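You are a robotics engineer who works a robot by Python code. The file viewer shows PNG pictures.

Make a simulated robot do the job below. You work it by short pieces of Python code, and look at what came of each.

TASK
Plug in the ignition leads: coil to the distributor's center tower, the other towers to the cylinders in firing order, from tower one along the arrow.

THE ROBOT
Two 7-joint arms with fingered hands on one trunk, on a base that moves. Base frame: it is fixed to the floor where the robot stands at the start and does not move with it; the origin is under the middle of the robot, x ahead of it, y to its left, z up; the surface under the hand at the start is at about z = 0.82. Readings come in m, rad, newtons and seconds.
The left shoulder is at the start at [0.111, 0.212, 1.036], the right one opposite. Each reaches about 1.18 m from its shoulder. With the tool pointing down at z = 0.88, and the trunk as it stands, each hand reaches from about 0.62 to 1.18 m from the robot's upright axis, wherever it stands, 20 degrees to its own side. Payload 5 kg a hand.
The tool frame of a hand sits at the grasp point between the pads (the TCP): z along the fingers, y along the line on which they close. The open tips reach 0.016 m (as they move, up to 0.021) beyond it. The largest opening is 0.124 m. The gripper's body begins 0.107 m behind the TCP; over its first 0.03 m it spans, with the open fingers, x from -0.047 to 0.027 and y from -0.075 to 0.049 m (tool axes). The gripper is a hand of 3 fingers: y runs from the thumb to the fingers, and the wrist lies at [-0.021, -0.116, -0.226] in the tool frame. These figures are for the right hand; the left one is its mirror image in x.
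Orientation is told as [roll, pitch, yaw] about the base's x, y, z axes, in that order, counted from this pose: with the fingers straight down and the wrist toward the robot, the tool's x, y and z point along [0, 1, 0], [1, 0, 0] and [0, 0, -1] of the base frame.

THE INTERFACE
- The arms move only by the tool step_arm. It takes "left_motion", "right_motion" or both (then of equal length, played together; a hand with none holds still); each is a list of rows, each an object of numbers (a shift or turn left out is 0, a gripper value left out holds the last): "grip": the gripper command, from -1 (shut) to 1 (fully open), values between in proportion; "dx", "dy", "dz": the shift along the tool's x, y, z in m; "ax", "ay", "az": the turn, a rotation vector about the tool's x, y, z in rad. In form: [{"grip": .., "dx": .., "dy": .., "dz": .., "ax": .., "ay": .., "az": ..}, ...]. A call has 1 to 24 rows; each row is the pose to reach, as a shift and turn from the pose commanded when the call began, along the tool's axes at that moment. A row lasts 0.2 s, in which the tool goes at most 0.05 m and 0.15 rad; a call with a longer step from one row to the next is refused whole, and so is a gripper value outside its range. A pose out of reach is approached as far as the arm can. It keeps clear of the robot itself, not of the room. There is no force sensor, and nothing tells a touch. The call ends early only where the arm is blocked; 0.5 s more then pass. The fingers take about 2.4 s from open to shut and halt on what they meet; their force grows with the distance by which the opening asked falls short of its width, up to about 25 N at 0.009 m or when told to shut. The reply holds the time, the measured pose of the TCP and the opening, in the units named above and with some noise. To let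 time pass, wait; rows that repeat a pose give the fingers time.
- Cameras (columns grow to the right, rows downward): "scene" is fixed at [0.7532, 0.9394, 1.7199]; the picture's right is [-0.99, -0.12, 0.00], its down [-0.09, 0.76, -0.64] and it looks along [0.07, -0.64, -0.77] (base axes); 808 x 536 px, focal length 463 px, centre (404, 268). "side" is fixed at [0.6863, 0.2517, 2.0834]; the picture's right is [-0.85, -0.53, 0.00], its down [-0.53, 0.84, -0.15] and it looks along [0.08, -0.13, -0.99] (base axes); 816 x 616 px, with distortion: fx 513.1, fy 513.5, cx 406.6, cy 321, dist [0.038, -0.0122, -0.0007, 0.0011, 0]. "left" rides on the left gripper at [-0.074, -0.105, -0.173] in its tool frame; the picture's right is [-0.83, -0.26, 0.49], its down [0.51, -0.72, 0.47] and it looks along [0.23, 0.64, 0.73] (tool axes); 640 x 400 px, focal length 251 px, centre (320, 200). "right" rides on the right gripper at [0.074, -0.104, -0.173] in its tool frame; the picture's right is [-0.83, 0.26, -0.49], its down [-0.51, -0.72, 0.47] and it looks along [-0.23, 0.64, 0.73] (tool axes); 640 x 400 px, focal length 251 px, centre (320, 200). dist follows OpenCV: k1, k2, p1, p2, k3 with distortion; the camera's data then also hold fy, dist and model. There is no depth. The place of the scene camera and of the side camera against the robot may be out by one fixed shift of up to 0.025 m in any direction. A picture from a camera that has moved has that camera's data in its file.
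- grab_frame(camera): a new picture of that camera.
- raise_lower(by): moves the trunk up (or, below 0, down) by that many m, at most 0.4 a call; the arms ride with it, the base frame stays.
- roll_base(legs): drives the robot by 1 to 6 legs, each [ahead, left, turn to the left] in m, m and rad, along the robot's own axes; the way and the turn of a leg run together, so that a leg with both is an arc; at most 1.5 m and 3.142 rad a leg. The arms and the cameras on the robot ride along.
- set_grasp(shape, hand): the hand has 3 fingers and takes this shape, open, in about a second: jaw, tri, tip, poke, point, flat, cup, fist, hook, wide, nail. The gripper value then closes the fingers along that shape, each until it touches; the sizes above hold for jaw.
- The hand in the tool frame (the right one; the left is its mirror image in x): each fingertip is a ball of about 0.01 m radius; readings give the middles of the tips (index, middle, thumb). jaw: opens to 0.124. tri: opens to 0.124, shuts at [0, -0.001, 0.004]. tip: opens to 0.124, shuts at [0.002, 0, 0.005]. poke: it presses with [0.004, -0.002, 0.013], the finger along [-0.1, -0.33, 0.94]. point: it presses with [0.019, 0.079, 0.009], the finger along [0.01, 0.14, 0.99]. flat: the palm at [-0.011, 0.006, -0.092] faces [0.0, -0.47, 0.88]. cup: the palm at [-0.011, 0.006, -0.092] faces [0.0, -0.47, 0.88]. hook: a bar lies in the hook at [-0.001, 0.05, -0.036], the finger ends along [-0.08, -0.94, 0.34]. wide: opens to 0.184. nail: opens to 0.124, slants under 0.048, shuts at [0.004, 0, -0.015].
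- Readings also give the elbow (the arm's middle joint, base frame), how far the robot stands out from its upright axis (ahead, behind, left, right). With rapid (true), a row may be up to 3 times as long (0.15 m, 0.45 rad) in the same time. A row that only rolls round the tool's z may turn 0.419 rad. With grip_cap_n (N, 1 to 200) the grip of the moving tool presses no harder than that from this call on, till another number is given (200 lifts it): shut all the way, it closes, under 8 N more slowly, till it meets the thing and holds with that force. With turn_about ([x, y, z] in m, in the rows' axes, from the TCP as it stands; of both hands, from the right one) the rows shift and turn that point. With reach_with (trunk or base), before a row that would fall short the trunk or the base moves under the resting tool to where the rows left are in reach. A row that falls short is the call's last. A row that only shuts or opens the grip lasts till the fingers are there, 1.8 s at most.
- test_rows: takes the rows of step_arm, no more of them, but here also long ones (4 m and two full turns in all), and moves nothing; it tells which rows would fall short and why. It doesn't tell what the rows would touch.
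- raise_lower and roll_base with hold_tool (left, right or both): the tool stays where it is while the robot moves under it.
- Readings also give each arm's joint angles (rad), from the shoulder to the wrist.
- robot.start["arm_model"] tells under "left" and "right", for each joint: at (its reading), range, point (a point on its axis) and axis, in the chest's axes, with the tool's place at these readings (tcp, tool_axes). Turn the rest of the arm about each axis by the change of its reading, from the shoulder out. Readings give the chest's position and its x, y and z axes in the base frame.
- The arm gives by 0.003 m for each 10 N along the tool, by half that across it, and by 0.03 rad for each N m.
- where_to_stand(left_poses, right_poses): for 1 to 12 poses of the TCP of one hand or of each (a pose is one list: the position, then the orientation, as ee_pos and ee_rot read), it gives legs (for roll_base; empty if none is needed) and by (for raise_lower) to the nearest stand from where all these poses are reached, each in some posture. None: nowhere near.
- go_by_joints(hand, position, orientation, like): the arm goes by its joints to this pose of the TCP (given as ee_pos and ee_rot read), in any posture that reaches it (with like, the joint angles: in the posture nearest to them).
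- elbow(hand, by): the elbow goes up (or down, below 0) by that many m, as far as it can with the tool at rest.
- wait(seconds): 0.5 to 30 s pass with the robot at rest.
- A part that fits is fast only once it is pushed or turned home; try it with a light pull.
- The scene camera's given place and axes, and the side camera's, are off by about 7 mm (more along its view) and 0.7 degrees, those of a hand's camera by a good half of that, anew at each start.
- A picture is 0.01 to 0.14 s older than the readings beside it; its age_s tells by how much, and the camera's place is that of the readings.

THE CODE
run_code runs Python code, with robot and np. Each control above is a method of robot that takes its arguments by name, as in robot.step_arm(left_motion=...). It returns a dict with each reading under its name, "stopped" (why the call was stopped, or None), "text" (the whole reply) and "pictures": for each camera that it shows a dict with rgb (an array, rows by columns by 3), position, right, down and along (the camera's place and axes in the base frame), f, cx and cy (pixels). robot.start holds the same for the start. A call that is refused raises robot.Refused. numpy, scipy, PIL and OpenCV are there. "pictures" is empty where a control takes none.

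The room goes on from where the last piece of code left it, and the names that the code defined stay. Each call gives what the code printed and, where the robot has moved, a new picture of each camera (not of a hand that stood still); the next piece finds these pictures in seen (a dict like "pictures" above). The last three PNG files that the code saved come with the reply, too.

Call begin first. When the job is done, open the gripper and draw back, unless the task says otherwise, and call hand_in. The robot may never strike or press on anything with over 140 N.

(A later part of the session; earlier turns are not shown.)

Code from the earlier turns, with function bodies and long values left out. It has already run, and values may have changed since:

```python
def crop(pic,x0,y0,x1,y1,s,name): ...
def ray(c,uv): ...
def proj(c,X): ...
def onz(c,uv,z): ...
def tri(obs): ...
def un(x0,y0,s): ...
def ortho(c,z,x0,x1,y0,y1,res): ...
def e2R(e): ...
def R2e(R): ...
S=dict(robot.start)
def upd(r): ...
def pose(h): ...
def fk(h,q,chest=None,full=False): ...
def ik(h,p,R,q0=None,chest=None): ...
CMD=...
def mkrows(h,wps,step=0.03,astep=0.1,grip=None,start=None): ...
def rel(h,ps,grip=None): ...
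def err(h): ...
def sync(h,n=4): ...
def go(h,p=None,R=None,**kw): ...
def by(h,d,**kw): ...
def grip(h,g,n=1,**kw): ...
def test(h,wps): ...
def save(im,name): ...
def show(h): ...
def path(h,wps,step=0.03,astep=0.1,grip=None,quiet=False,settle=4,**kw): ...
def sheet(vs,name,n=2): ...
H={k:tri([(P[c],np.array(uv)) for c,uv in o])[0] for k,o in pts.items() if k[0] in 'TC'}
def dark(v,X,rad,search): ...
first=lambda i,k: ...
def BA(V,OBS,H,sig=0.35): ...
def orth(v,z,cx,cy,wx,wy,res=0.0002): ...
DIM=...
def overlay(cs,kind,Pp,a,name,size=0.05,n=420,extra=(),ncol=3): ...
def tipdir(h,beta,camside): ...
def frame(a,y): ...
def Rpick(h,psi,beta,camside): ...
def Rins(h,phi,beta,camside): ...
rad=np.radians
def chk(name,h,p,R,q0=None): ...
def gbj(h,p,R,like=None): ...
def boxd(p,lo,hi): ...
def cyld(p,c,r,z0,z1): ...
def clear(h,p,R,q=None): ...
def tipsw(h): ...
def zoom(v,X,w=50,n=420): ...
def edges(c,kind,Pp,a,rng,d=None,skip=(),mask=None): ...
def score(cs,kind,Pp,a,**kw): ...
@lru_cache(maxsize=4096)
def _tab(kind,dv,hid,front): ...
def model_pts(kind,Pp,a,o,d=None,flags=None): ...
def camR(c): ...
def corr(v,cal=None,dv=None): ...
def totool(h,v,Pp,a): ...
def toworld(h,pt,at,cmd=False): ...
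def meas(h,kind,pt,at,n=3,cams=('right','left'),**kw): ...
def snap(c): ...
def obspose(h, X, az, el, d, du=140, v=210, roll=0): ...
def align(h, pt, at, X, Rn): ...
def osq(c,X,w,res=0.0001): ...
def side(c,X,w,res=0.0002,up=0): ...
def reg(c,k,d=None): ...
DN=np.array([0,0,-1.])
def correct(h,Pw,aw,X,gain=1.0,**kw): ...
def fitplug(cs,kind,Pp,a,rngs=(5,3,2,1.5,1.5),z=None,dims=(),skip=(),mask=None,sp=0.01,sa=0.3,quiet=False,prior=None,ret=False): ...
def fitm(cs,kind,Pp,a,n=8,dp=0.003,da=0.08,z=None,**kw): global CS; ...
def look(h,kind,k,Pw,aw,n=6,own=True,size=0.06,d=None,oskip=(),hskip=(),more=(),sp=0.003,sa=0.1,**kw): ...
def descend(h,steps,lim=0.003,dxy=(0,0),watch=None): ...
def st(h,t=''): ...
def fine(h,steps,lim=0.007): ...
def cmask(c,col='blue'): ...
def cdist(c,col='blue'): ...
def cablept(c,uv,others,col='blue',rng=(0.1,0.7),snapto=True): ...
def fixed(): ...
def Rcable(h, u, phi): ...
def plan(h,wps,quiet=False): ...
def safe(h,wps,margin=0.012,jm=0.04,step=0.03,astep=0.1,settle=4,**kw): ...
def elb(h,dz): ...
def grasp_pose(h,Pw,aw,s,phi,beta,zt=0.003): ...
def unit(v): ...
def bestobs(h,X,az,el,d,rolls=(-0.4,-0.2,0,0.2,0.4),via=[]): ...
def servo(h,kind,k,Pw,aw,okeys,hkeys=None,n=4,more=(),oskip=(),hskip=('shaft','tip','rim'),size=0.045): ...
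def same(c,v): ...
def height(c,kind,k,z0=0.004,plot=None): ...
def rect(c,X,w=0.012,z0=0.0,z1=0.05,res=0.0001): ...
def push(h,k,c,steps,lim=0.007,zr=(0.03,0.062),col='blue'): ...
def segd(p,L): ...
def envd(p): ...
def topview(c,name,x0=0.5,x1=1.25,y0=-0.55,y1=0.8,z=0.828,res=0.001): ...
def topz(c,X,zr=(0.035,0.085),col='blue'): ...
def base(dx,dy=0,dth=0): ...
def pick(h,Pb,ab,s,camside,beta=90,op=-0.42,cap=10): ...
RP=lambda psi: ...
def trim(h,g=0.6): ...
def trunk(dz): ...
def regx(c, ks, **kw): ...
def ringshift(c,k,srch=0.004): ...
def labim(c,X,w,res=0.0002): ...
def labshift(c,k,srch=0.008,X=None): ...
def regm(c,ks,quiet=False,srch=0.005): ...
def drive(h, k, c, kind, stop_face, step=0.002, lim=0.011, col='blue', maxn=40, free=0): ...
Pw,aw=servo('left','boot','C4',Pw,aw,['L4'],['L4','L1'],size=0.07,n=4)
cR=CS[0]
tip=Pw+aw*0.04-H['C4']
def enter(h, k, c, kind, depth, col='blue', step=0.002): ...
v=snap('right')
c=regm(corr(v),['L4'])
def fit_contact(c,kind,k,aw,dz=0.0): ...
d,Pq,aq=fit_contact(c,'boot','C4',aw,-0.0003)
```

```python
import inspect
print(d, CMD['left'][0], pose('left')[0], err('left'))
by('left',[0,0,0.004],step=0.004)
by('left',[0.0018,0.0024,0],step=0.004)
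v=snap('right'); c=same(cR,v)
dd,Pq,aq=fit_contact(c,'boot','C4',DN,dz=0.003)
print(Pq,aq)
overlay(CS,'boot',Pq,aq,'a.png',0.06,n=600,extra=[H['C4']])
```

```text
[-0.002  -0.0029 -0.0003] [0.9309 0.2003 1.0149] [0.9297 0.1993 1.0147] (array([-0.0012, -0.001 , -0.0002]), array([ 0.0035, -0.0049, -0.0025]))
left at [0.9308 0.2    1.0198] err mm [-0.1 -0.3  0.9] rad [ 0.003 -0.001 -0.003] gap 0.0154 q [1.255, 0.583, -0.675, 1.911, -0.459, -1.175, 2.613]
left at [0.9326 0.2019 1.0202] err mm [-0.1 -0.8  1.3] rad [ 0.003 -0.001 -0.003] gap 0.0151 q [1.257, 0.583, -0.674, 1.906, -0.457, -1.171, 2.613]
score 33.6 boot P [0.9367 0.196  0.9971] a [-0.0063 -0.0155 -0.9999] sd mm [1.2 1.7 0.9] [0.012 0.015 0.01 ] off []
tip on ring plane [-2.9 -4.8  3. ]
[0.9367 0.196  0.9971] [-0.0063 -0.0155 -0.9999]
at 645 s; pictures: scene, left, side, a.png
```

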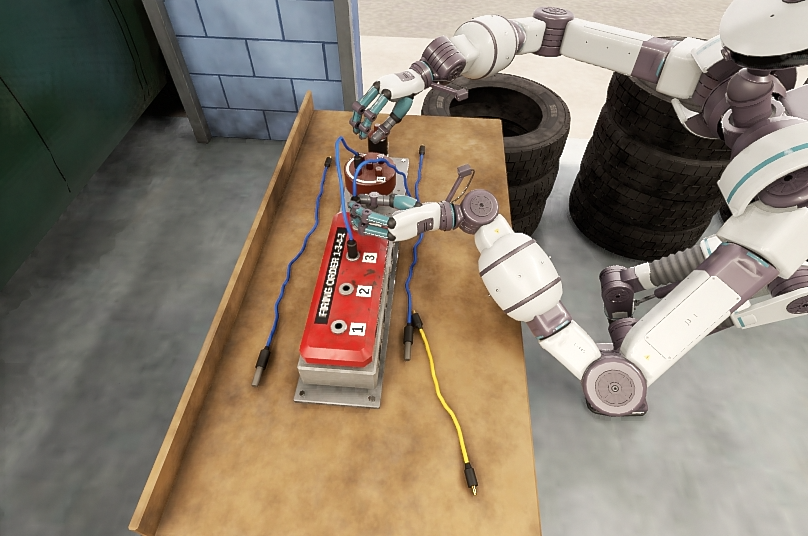

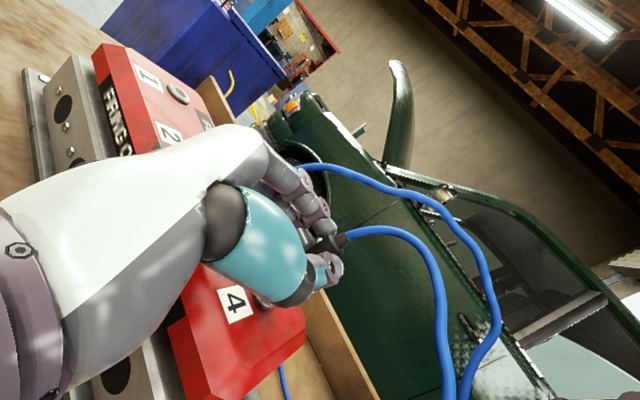

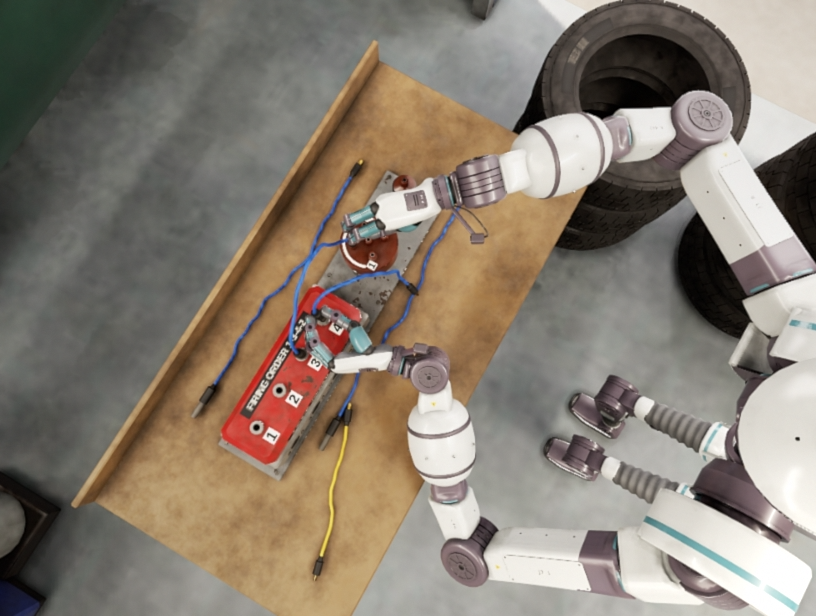

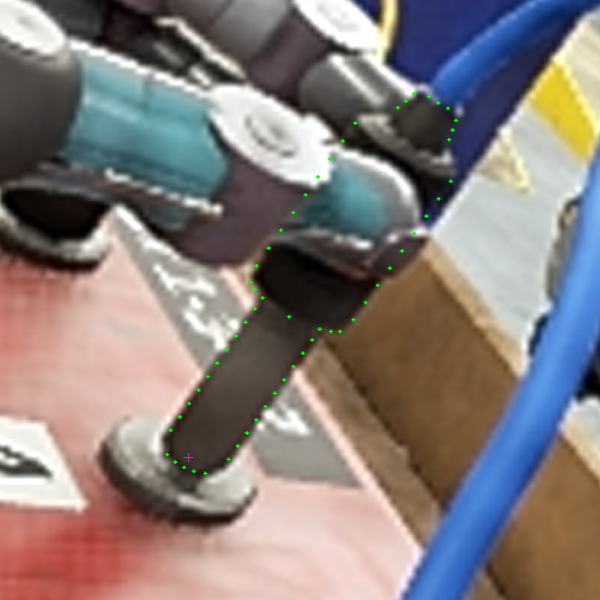

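```python
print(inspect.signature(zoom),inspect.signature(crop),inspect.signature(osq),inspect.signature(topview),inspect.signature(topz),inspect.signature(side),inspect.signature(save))
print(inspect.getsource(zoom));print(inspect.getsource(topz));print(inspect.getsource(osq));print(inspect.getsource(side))
print(topz(c,H['C4'],(0.06,0.1),'blue'))
by('left',[0,0,0.005],step=0.004)
v2=snap('right');c2=same(cR,v2)
print(topz(c2,H['C4'],(0.06,0.105),'blue'))
dd,Pq,aq=fit_contact(c2,'boot','C4',DN,dz=0.007)
overlay(CS,'boot',Pq,aq,'a.png',0.06,n=600,extra=[H['C4']])
```

```text
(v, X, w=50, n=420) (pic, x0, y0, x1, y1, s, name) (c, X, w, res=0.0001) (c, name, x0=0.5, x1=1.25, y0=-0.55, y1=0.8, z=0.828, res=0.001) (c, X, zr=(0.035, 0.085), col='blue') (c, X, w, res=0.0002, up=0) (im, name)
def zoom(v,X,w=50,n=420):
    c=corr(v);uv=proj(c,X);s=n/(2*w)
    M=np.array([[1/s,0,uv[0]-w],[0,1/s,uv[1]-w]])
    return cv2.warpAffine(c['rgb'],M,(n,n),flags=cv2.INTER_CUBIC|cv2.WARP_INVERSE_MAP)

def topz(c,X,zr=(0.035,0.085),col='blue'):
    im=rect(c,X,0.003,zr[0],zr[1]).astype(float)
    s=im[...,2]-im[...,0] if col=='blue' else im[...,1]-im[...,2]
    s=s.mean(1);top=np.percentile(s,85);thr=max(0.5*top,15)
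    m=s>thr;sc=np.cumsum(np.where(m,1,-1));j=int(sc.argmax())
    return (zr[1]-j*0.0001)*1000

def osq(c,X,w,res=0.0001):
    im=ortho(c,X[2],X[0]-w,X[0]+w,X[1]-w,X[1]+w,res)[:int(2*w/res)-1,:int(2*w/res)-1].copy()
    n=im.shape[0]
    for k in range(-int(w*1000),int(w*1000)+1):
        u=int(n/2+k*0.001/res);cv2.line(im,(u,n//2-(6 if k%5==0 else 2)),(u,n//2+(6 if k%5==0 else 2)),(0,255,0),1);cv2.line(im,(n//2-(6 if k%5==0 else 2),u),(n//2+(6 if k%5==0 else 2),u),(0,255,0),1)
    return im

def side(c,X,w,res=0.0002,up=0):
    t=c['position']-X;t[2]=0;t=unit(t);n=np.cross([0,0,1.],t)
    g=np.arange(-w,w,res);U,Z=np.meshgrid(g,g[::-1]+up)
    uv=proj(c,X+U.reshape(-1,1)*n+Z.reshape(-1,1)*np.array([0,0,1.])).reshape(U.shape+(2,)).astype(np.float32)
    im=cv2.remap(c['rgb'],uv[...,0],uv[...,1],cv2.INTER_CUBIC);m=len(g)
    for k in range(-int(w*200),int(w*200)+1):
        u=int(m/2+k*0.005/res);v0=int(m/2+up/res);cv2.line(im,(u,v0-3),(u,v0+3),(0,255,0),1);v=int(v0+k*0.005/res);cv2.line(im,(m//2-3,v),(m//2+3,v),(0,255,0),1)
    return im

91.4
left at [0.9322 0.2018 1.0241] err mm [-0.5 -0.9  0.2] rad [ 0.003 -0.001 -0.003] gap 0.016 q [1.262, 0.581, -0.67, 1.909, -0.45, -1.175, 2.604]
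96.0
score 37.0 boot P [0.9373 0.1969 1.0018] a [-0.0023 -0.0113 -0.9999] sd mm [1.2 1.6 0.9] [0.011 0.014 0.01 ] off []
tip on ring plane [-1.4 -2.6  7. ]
at 646 s; pictures: scene, left, side, a.png
```

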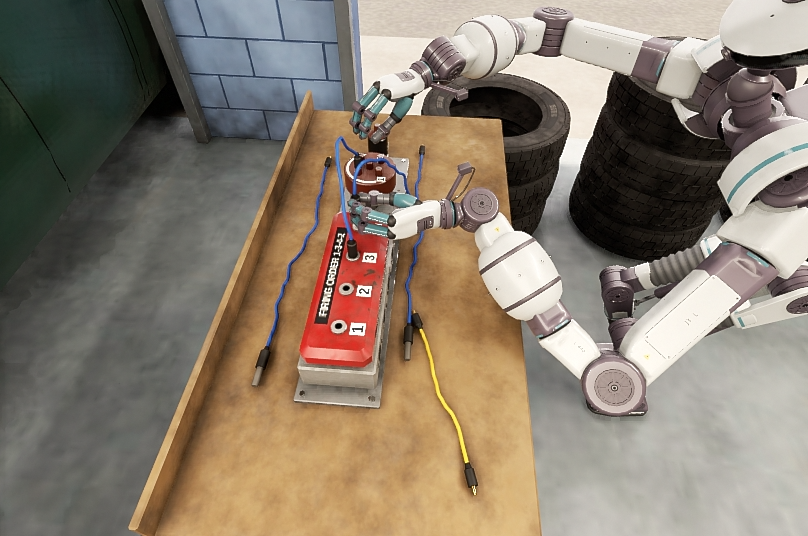

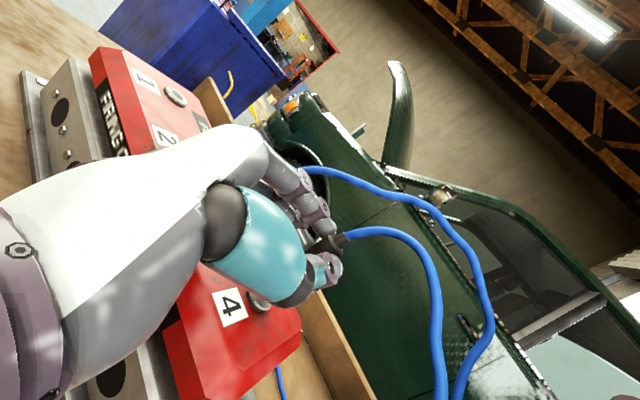

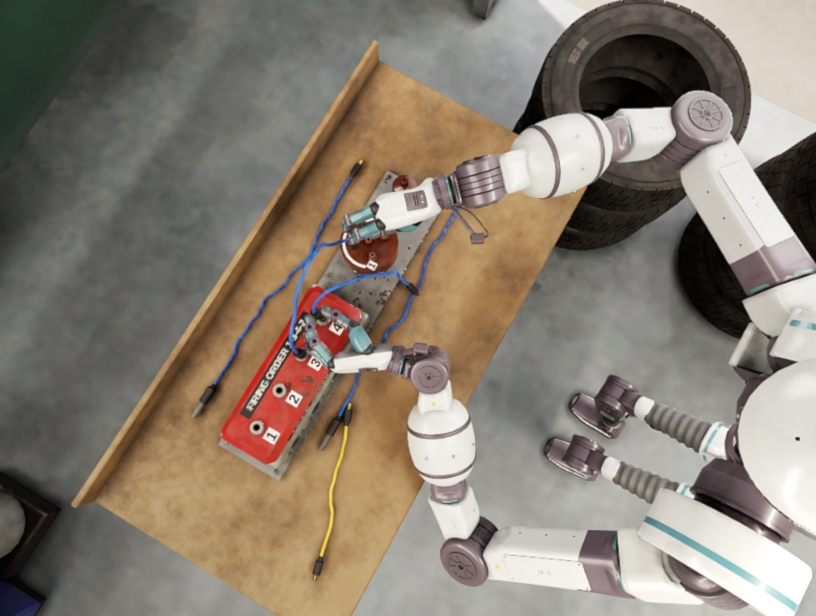

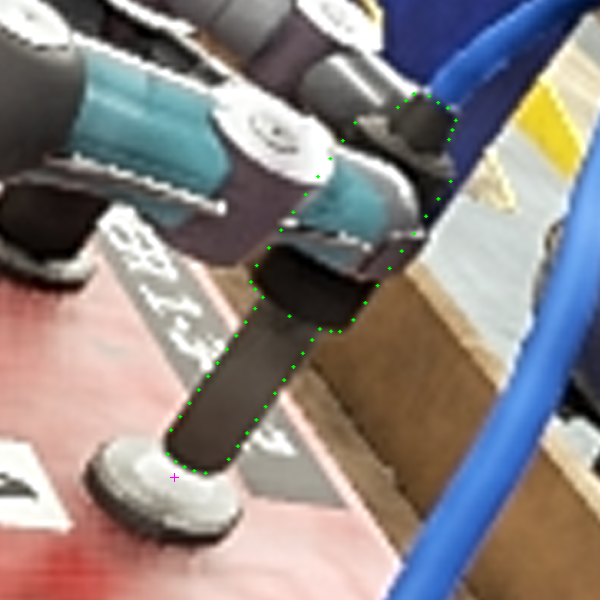

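```python
cA=dict(c2)
print(pose('right'),S['right_joint angles'],S['right_elbow'],S['left_elbow'])
for az,el,dd_ in[(-165,15,0.33),(-160,20,0.36),(-90,25,0.36),(-80,25,0.36)]:
    bestobs('right',H['C4'],az,el,dd_,rolls=(-0.3,0,0.3))
```

```text
(array([0.9415, 0.013 , 1.0714]), array([[-0.7078,  0.4945,  0.5045],
       [ 0.7019,  0.5732,  0.4228],
       [-0.0801,  0.6533, -0.7528]])) [2.068, 0.698, -1.386, 1.639, 1.08, -0.374, 0.356] [0.4954, -0.4938, 1.108] [0.3864, 0.4562, 0.8336]
-165 -0.3 [0.84  0.07  1.046] [-0.53 -0.86  0.56] plan right ikerr 0.0000 limit (0.48, 4) q [ 1.71  0.44 -1.19  2.03 -0.21 -1.32  0.9 ] [(0.02, 'tips', 'cableD'), (0.033, 'fingers', 'cableD')]
-165 0 [0.835 0.057 1.015] [-0.08 -0.88  0.14] plan right ikerr 0.0000 limit (0.47, 4) q [ 1.58  0.43 -1.09  2.05 -0.26 -1.36  1.1 ] [(0.017, 'tips', 'cableD'), (0.033, 'fingers', 'cableD')]
-165 0.3 [0.827 0.053 0.983] [ 0.34 -0.79 -0.25] plan right ikerr 0.0000 limit (0.46, 4) q [ 1.44  0.39 -0.99  2.05 -0.31 -1.4   1.29] [(0.01, 'tips', 'cableD'), (0.03, 'fingers', 'cableD')]
-160 -0.3 [0.833 0.055 1.067] [-0.49 -0.77  0.63] plan right ikerr 0.0000 limit (0.44, 4) q [ 1.82  0.53 -1.2   2.07  0.02 -1.27  0.88] [(0.035, 'tips', 'cableD'), (0.047, 'fingers', 'cableD')]
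-160 0 [0.827 0.041 1.037] [-0.09 -0.8   0.24] plan right ikerr 0.0000 limit (0.42, 4) q [ 1.69  0.52 -1.11  2.09 -0.02 -1.33  1.08] [(0.033, 'tips', 'cableD'), (0.046, 'fingers', 'cableD')]
-160 0.3 [0.817 0.035 1.006] [ 0.28 -0.72 -0.12] plan right ikerr 0.0000 limit (0.4, 4) q [ 1.57  0.49 -1.03  2.11 -0.06 -1.4   1.29] [(0.028, 'tips', 'cableD'), (0.046, 'fingers', 'cableD')]
-90 -0.3 [1.036 0.061 1.079] [-0.46 -0.69  1.83] plan right ikerr 0.0000 limit (0.44, 4) q [ 2.03  0.13 -0.82  0.48  2.18 -1.28 -1.66] [(0.0, 'fingers', 'cableC'), (0.005, 'tips', 'cableC')]
-90 0 [1.048 0.048 1.051] [-0.1  -0.71  1.47] plan right ikerr 0.0000 limit (0.35, 4) q [ 2.05  0.11 -0.84  0.38  2.16 -1.25 -1.43] [(0.005, 'tips', 'cableC'), (0.008, 'fingers', 'cableC')]
-90 0.3 [1.05  0.033 1.02 ] [ 0.23 -0.64  1.13] plan right ikerr 0.0000 limit (0.36, 4) q [ 2.02  0.13 -0.88  0.39  2.13 -1.2  -1.14] [(0.003, 'tips', 'cableC'), (0.013, 'fingers', 'cableC')]
-80 -0.3 [1.059 0.08  1.079] [-0.46 -0.69  2.  ] plan right ikerr 0.0393 limit (0.12, 4) q [ 2.14 -0.   -0.88  0.16  2.27 -1.45 -1.85] [(-0.002, 'fingers', 'cableC'), (0.002, 'tips', 'cableC')]
-80 0 [1.072 0.069 1.051] [-0.1  -0.71  1.64] plan right ikerr 0.0451 limit (0.12, 4) q [ 2.12  0.01 -0.94  0.16  2.29 -1.36 -1.59] [(0.003, 'tips', 'cableC'), (0.004, 'fingers', 'cableC')]
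-80 0.3 [1.077 0.055 1.02 ] [ 0.23 -0.64  1.31] plan right ikerr 0.0459 limit (0.12, 4) q [ 2.1   0.02 -0.91  0.16  2.2  -1.31 -1.31] [(0.001, 'tips', 'cableC'), (0.009, 'fingers', 'cableC')]
at 646 s; pictures: none, as the robot has not moved
```

```python
OBS_A=CMD['right']
p,R=obspose('right',H['C4'],rad(-168),rad(17),0.36,roll=-0.1)
ok=safe('right',[(p,R)],margin=0.012)
if ok:
    vb=snap('right');cB=regm(corr(vb),['L4','L3','C4'])
    Pw,aw=fitm([cA,cB],'boot',Pq,aq,n=6,dp=0.002,da=0.02,sp=0.004,sa=0.03)
    print('tip-hole',np.round((Pw+aw*0.04-H['C4'])*1000,1))
    overlay(CS,'boot',Pw,aw,'a.png',0.06,n=500,extra=[H['C4']])
```

```text
plan right ikerr 0.0000 limit (0.4, 4) q [ 1.69  0.43 -1.17  2.11 -0.2  -1.52  1.05] [(0.03, 'tips', 'cableD'), (0.043, 'fingers', 'cableD')]
right at [0.8079 0.0621 1.0388] err mm [ 3.4  2.  -0.2] rad [ 0.003 -0.004  0.001] gap 0.0352 q [1.663, 0.415, -1.145, 2.103, -0.216, -1.506, 1.025]
  weak L4 0.38
  weak L3 -0.07
regm right [ 0.2 -0.3  0.4 -0.1 -1.  -0.9] res px [ 0. -0.]
score 51.2 boot P [0.9366 0.1957 1.0023] a [-0.0028 -0.0247 -0.9997] sd mm [0.4 0.3 0.3] [0.01 0.01 0.01] off []
tip-hole [-1.4 -3.4  7.2]
at 649 s; pictures: scene, right, side, a.png
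```

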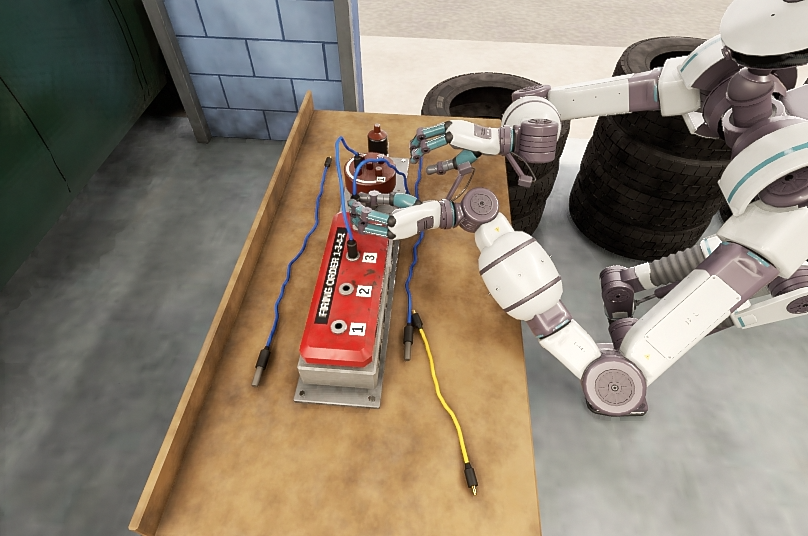

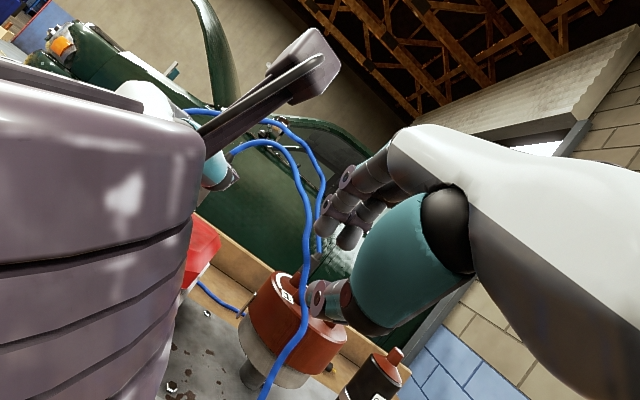

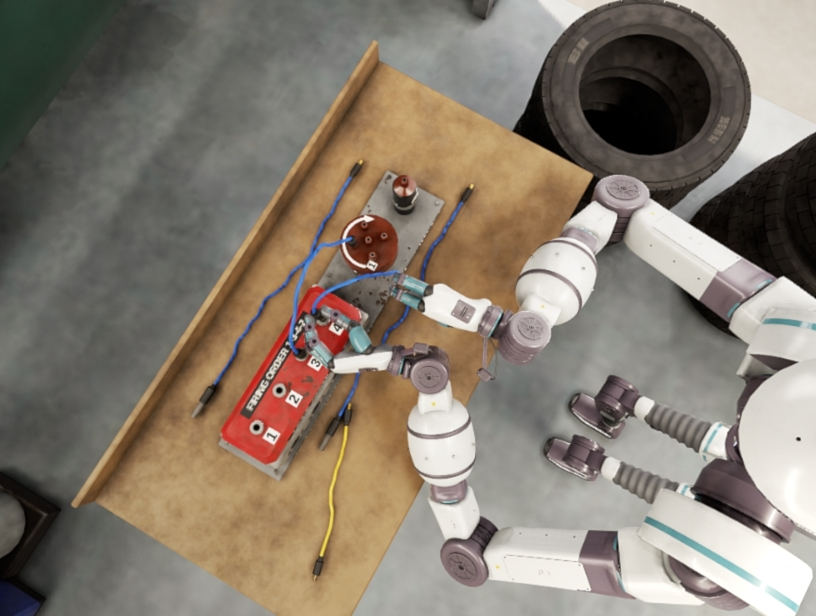

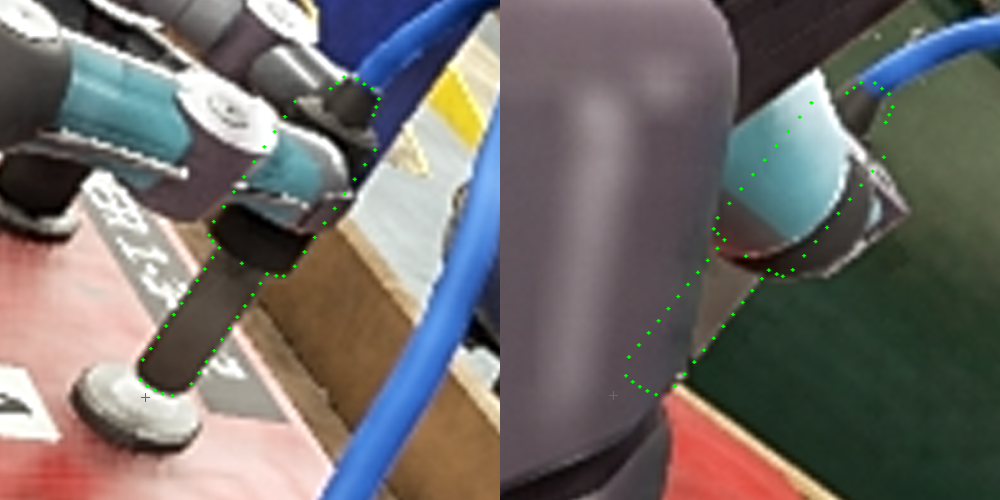

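```python
p,R=obspose('right',H['C4'],rad(-153),rad(17),0.33,roll=-0.1)
ok=safe('right',[(p,R)],margin=0.012)
if ok:
    vb=snap('right');cB=regm(corr(vb),['L4','C4'])
    Pw,aw=fitm([cA,cB],'boot',Pq,aq,n=6,dp=0.002,da=0.02,sp=0.004,sa=0.03)
    print('tip-hole',np.round((Pw+aw*0.04-H['C4'])*1000,1))
    overlay(CS,'boot',Pw,aw,'a.png',0.06,n=500,extra=[H['C4']])
```

```text
plan right ikerr 0.0000 limit (0.52, 4) q [ 1.68  0.56 -1.11  1.99 -0.03 -1.03  1.  ] [(0.014, 'tips', 'cableD'), (0.03, 'fingers', 'cableD')]
right at [0.8717 0.0453 1.0309] err mm [1.4 2.  0.6] rad [ 0.002 -0.003 -0.003] gap 0.0352 q [1.681, 0.559, -1.11, 1.986, -0.033, -1.028, 1.007]
regm right [-0.5  0.5 -0.1  0.3  0.3  1.1] res px [-0. -0.  0. -0.]
score 65.9 boot P [0.939  0.1993 1.0005] a [-0.0191 -0.0355 -0.9992] sd mm [0.4 0.4 0.2] [0.01  0.009 0.01 ] off []
tip-hole [ 0.3 -0.2  5.4]
at 650 s; pictures: scene, right, side, a.png
```

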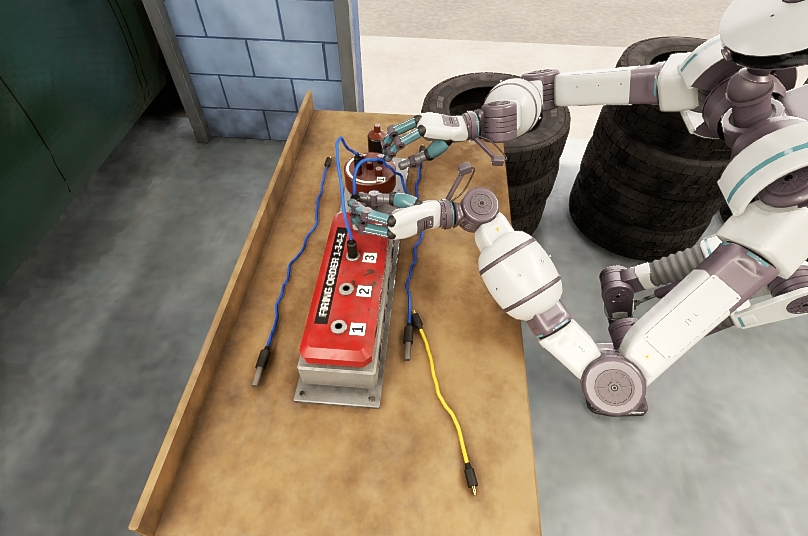

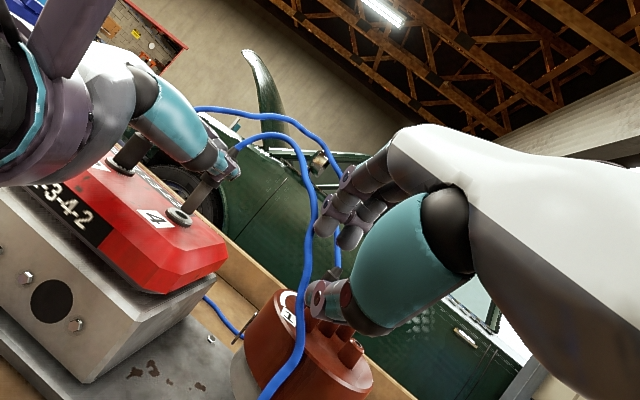

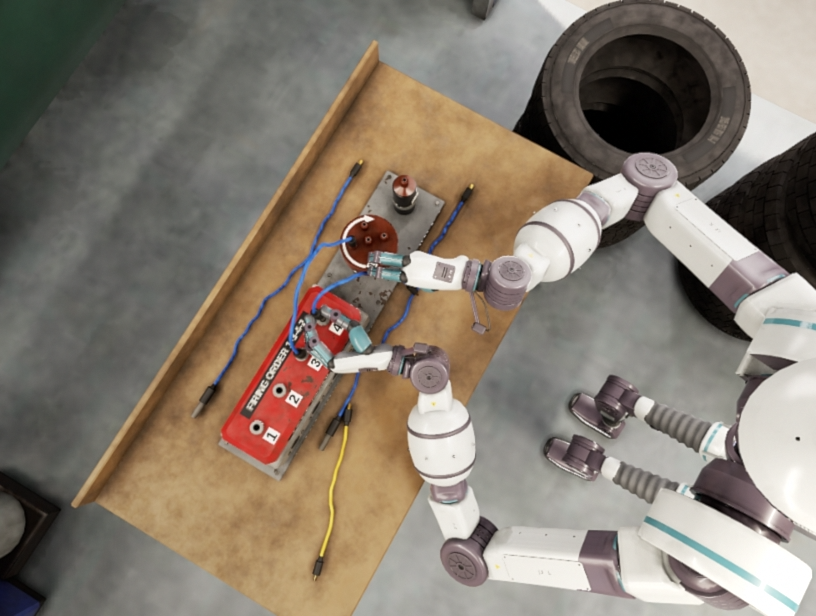

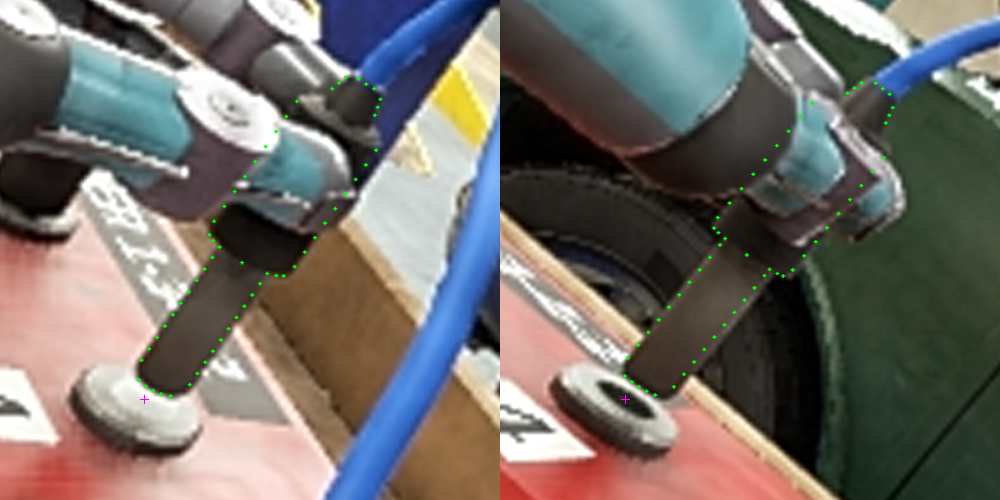

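```python
Pw,aw=correct('left',Pw,aw,H['C4']+[0.0003,0.0006,0.044],gain=0.6)
v=snap('right');dd,Pq,aq=fit_contact(same(cB,v),'boot','C4',aw,dz=0.004)
f=enter('left','C4',cB,'boot',8)
```

```text
left at [0.9315 0.2009 1.0238] err mm [-0.1 -0.7  1.3] rad [ 0.    -0.002 -0.001] gap 0.016 q [1.257, 0.585, -0.674, 1.908, -0.473, -1.164, 2.608]
score 29.5 boot P [0.9381 0.1987 1.    ] a [-0.0021 -0.0231 -0.9997] sd mm [1.5 0.7 0.4] [0.017 0.01  0.01 ] off []
tip on ring plane [1.8 0.5 4. ]
cmd 1.0205 z 1.0218 [ 0.6 -1.5  1.3] [ 0.    -0.002 -0.001] face 44.7 gap 0.016
cmd 1.0185 z 1.0196 [-0.2 -2.   1.1] [ 0.    -0.002 -0.001] face 42.2 gap 0.016
cmd 1.0165 z 1.0174 [-0.5 -2.   0.9] [-0.002 -0.002 -0.003] face 40.7 gap 0.016
cmd 1.0145 z 1.0153 [ 0.1 -1.3  0.8] [ 0.    -0.002 -0.003] face 38.0 gap 0.016
cmd 1.0125 z 1.0125 [ 0.1 -2.  -0. ] [ 0.    -0.002 -0.003] face 35.8 gap 0.016
cmd 1.0105 z 1.0108 [ 1.  -0.9  0.3] [ 0.    -0.002 -0.003] face 34.1 gap 0.016
cmd 1.0085 z 1.0099 [ 0.8 -2.2  1.4] [-0.004 -0.    -0.002] face 32.4 gap 0.0151
cmd 1.0065 z 1.0077 [ 0.7 -1.4  1.2] [-0.004 -0.    -0.002] face 30.5 gap 0.0151
at 659 s; pictures: scene, left, side
```

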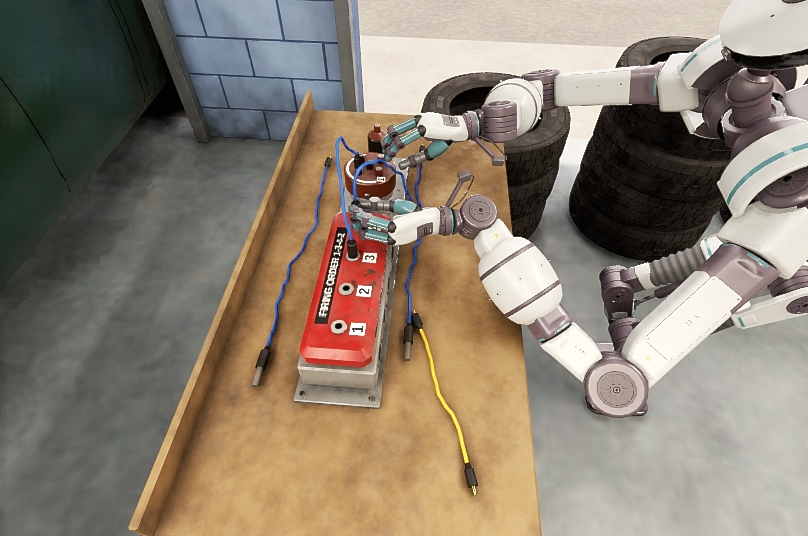

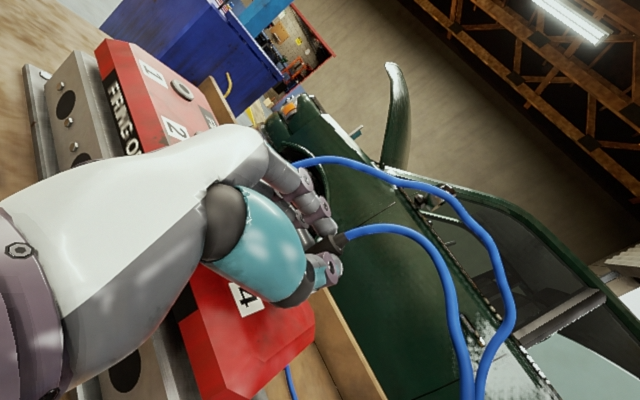

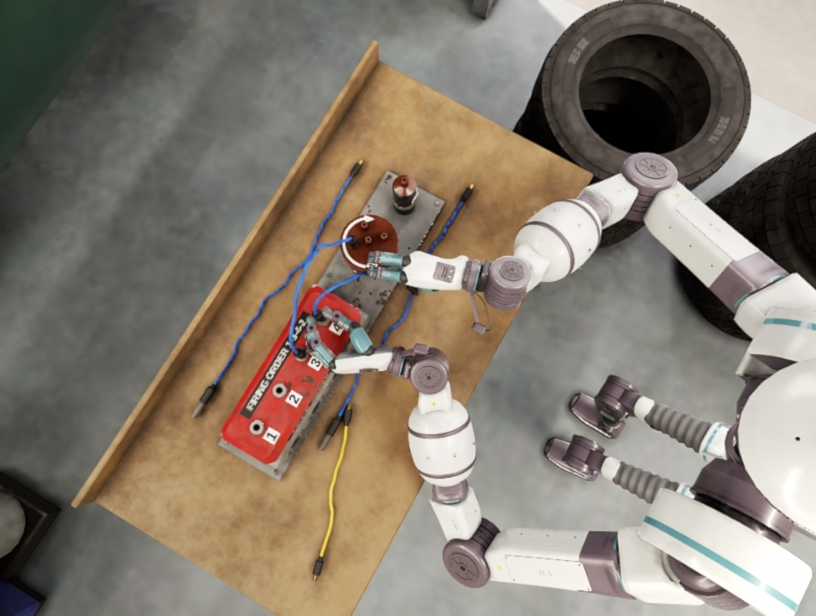

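```python
f=drive('left','C4',cB,'boot',11.5,step=0.002,lim=0.011)
save(side(same(cB,snap('right')),H['C4'],0.06,up=0.03),'a.png')
```

```text
cmd 1.0045 z 1.0058 [ 1.3 -0.9  1.3] [-0.004 -0.    -0.002] face 28.1 gap 0.0151
cmd 1.0025 z 1.0037 [ 1.3 -1.1  1.2] [-0.001 -0.001 -0.003] face 27.4 gap 0.015
cmd 1.0005 z 1.0032 [ 1.3 -1.1  2.7] [-0.002 -0.002 -0.003] face 27.0 gap 0.015
cmd 0.9985 z 1.0031 [ 0.8 -1.2  4.6] [-0.004 -0.007 -0.003] face 26.3 gap 0.015
cmd 0.9965 z 1.0022 [-0.3 -0.8  5.7] [-0.002 -0.008 -0.003] face 25.8 gap 0.0156
cmd 0.9945 z 1.0011 [ 0.4 -1.2  6.6] [-0.002 -0.009 -0.003] face 24.5 gap 0.0151
cmd 0.9925 z 0.9984 [-1.1 -1.8  5.9] [-0.    -0.006 -0.003] face 20.6 gap 0.0151
cmd 0.9905 z 0.9981 [-0.8 -1.7  7.6] [-0.001 -0.008 -0.003] face 20.5 gap 0.0151
cmd 0.9885 z 0.9970 [-0.6 -1.3  8.5] [-0.    -0.009 -0.004] face 19.9 gap 0.0151
cmd 0.9865 z 0.9947 [-0.6 -0.8  8.2] [-0.001 -0.011 -0.005] face 18.3 gap 0.0151
cmd 0.9845 z 0.9945 [-0.7 -0.9 10. ] [-0.002 -0.013 -0.005] face 17.9 gap 0.0151
cmd 0.9825 z 0.9937 [-1.6 -1.7 11.2] [-0.001 -0.017 -0.005] face 17.0 gap 0.0148
at 670 s; pictures: scene, left, side, a.png
```

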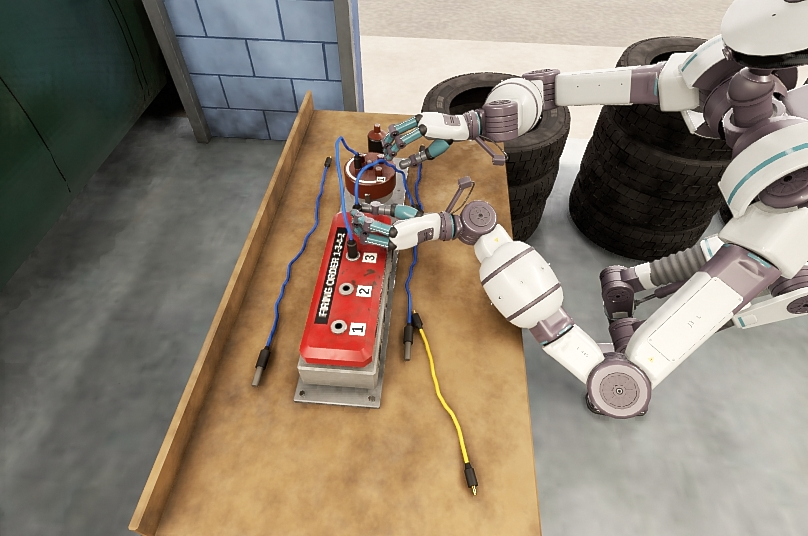

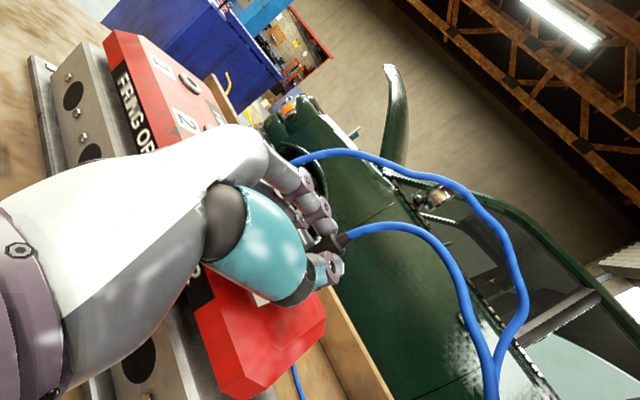

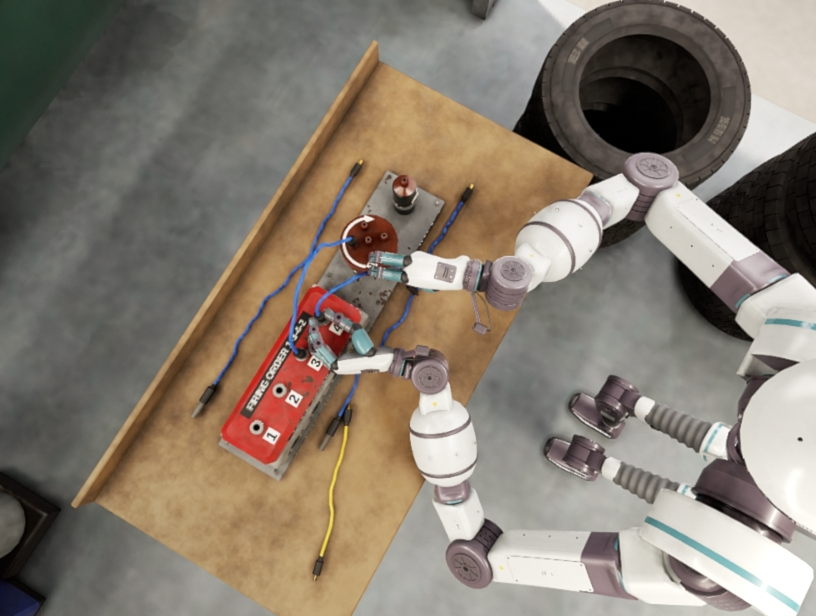

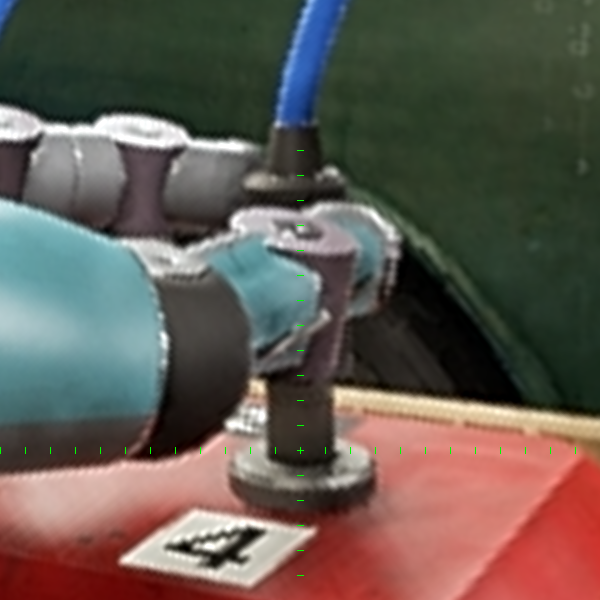

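```python
by('left',[0,0,0.009],step=0.003);print(err('left'))
grip('left',-0.45,2)
v=snap('right');c=same(cB,v)
print('top',topz(c,H['C4'],(0.04,0.09)))
Pw,aw=fitm([c],'boot',H['C4']+[0,0,0.017],DN,n=4,dp=0.001,da=0.02,sp=0.001,sa=0.02,skip=('tip',))
overlay(CS,'boot',Pw,aw,'a.png',0.06,n=500,extra=[H['C4']])
p,R=grasp_pose('left',H['C4']+[0,0,0.017],DN,0.027,rad(-20),rad(77));print(p,pose('left')[0]);plan('left',[(p,R)])
```

```text
left at [0.9324 0.2007 0.9968] err mm [ 0.8 -0.9  5.3] rad [-0.003 -0.005 -0.004] gap 0.0148 q [1.227, 0.588, -0.695, 1.883, -0.52, -1.138, 2.662]
(array([ 0.0008, -0.0009,  0.0053]), array([-0.003 , -0.0052, -0.0039]))
left gap 0.033 [[-0.0122, 0.0273, 0.0048], [0.0118, 0.0275, 0.0055], [-0.0002, -0.0286, 0.0043]] None
top 66.3
score 18.3 boot P [0.9378 0.1976 0.9716] a [ 0.0122 -0.0185 -0.9998] sd mm [0.9 0.5 0.4] [0.018 0.012 0.01 ] off []
[0.9352 0.199  0.9998] [0.9333 0.2013 0.9915]
plan left ikerr 0.0000 limit (0.45, 7) q [ 1.32  0.59 -0.69  1.91 -0.25 -1.31  2.46] [(0.011, 'fingers', 'cableC'), (0.013, 'forearm', 'table')]
at 673 s; pictures: scene, left, side, a.png
```

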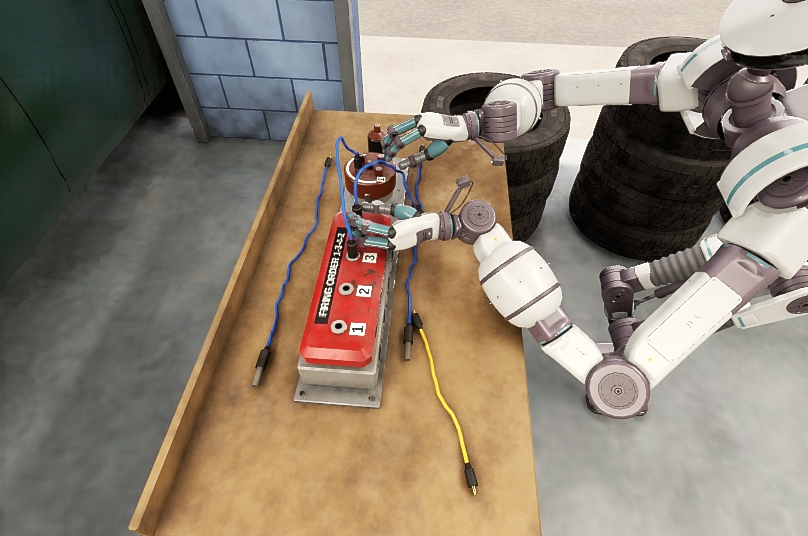

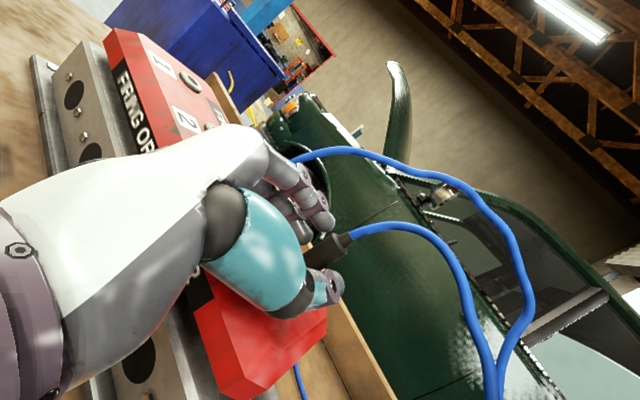

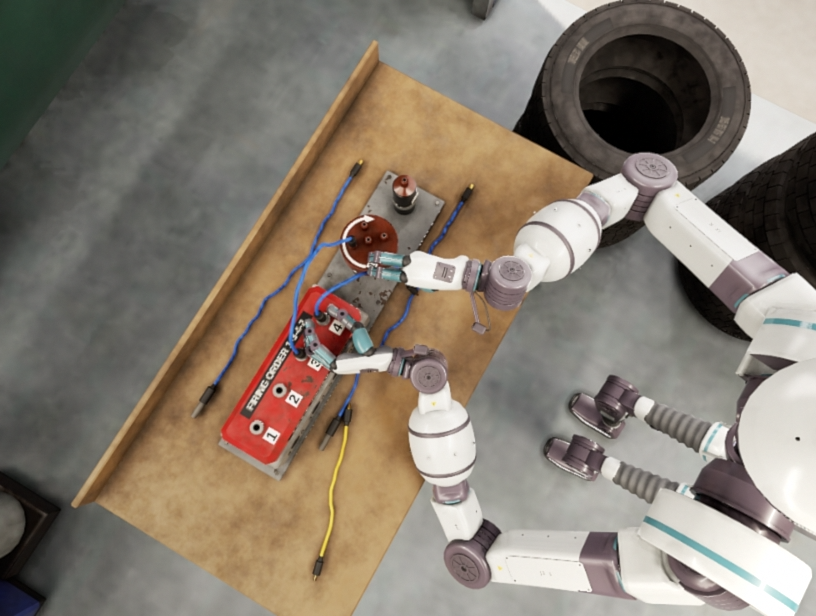

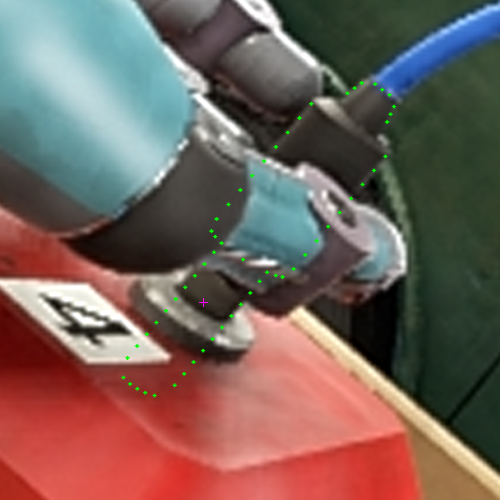

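```python
p,R=grasp_pose('left',H['C4']+[0,0,0.0175],DN,0.026,rad(-20),rad(77),zt=0.004)
go('left',p,R,step=0.005,astep=0.05)
trim('left',0.6);go('left')
grip('left',-1,3,grip_cap_n=25);print(err('left'))
f=drive('left','C4',cB,'boot',0.8,step=0.002,lim=0.0105)
save(side(same(cB,snap('right')),H['C4'],0.06,up=0.03),'a.png')
```

```text
left at [0.9367 0.1978 0.9997] err mm [ 2.5 -1.6  0.1] rad [-0.001  0.002 -0.003] gap 0.033 q [1.316, 0.585, -0.684, 1.913, -0.243, -1.312, 2.454]
left at [0.9367 0.1978 0.9997] err mm [ 1.  -0.6  0.1] rad [-0.001  0.002 -0.003] gap 0.033 q [1.316, 0.585, -0.684, 1.913, -0.243, -1.312, 2.454]
left gap 0.0132 [[-0.0138, 0.0151, 0.0051], [0.0128, 0.0162, 0.004], [-0.0001, -0.0186, 0.0032]] None
(array([ 0.0011, -0.0004,  0.0004]), array([-0.0019,  0.0006, -0.0027]))
cmd 0.9976 z 0.9997 [ 1.  -0.3  2.1] [-0.001 -0.001 -0.004] face 17.6 gap 0.0132
cmd 0.9956 z 0.9996 [-0.4 -0.3  4. ] [-0.003 -0.005 -0.004] face 17.5 gap 0.0132
cmd 0.9936 z 0.9994 [-0.4 -0.4  5.8] [-0.002 -0.006 -0.002] face 17.0 gap 0.0132
cmd 0.9916 z 0.9985 [-0.6  0.7  6.9] [-0.001 -0.009 -0.004] face 16.7 gap 0.0131
cmd 0.9896 z 0.9975 [-1.7  0.3  7.9] [-0.002 -0.011 -0.003] face 15.9 gap 0.0131
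cmd 0.9876 z 0.9972 [-2.1  0.1  9.6] [-0.    -0.012 -0.003] face 15.5 gap 0.0127
cmd 0.9856 z 0.9958 [-1.5  0.4 10.2] [-0.    -0.012 -0.002] face 15.1 gap 0.0119
cmd 0.9836 z 0.9924 [-1.8  1.3  8.8] [ 0.002 -0.01  -0.002] face 9.5 gap 0.0119
cmd 0.9816 z 0.9905 [-1.5  0.7  8.9] [ 0.002 -0.008 -0.002] face 8.2 gap 0.0119
cmd 0.9796 z 0.9884 [-1.3  1.6  8.8] [ 0.002 -0.008 -0.002] face 6.9 gap 0.0119
cmd 0.9776 z 0.9858 [-2.   1.1  8.2] [ 0.002 -0.008 -0.002] face 4.7 gap 0.0119
cmd 0.9756 z 0.9834 [-1.3  0.9  7.8] [ 0.    -0.008 -0.002] face 1.7 gap 0.0119
cmd 0.9736 z 0.9818 [-1.2  0.7  8.2] [-0.001 -0.007 -0.003] face 0.1 gap 0.0119
at 689 s; pictures: scene, left, side, a.png
```

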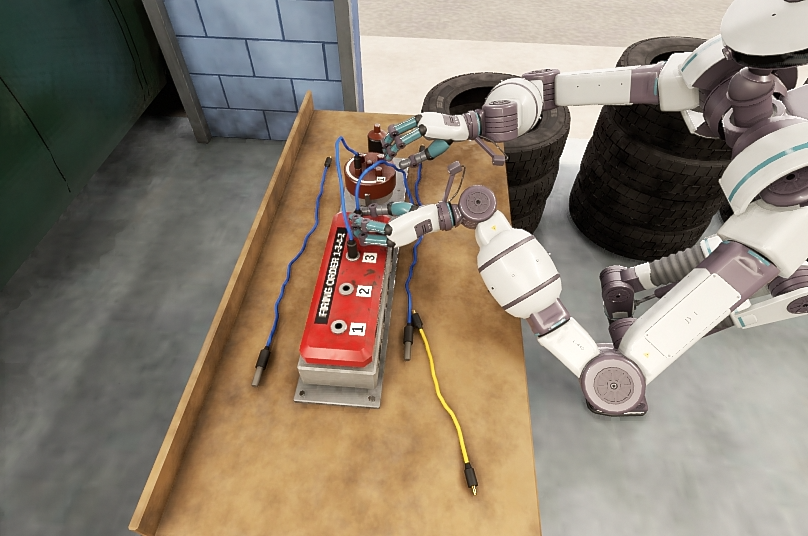

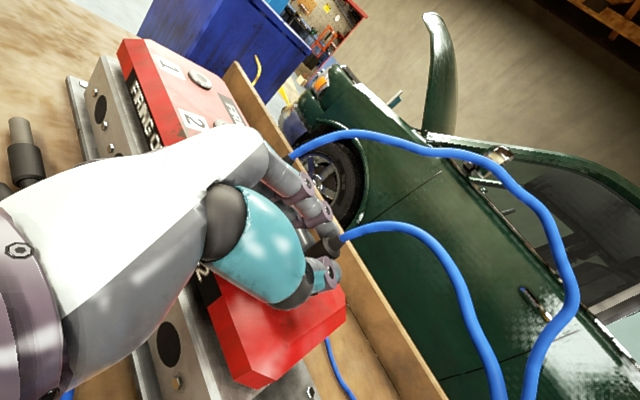

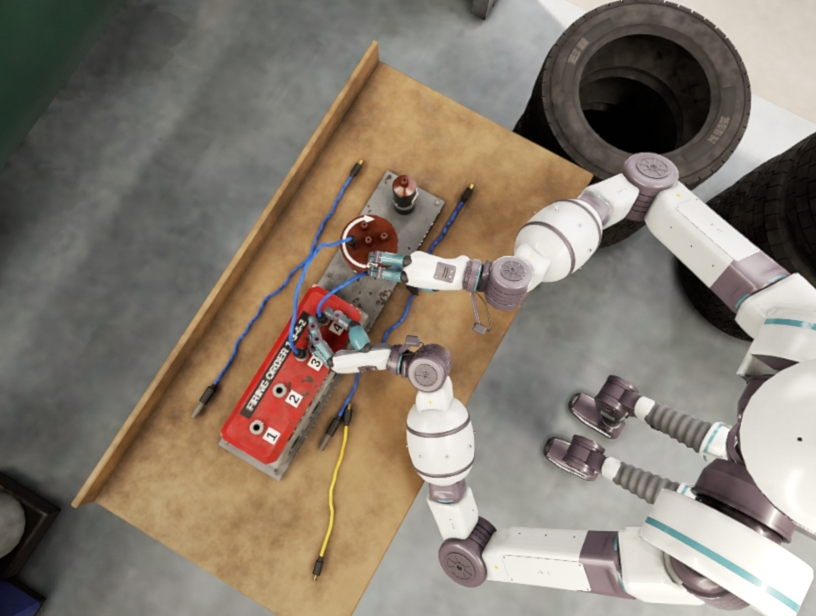

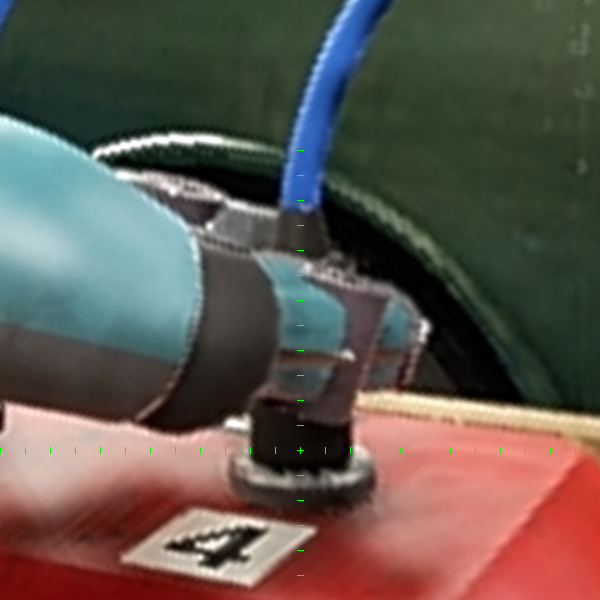

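```python
push('left','C4',cB,[0.001,0.001],lim=0.0098,zr=(0.035,0.07))
push('left','C4',cB,[-0.004,-0.004,-0.002],lim=1,zr=(0.035,0.07))
```

```text
cmd 0.9726 z 0.9816 [-1.4  0.5  9. ] [-0.003 -0.01  -0.003] top 48.3 gap 0.0119
cmd 0.9716 z 0.9815 [-1.5  0.4  9.9] [-0.001 -0.012 -0.003] top 48.3 gap 0.0118
cmd 0.9756 z 0.9819 [-1.2  0.3  6.3] [-0.    -0.006 -0.001] top 48.4 gap 0.0118
cmd 0.9796 z 0.9823 [-1.1  0.3  2.7] [ 0.001  0.002 -0.003] top 49.0 gap 0.0119
cmd 0.9816 z 0.9826 [-1.5  1.   1. ] [-0.001  0.004 -0.003] top 49.3 gap 0.0119
at 694 s; pictures: scene, side
```

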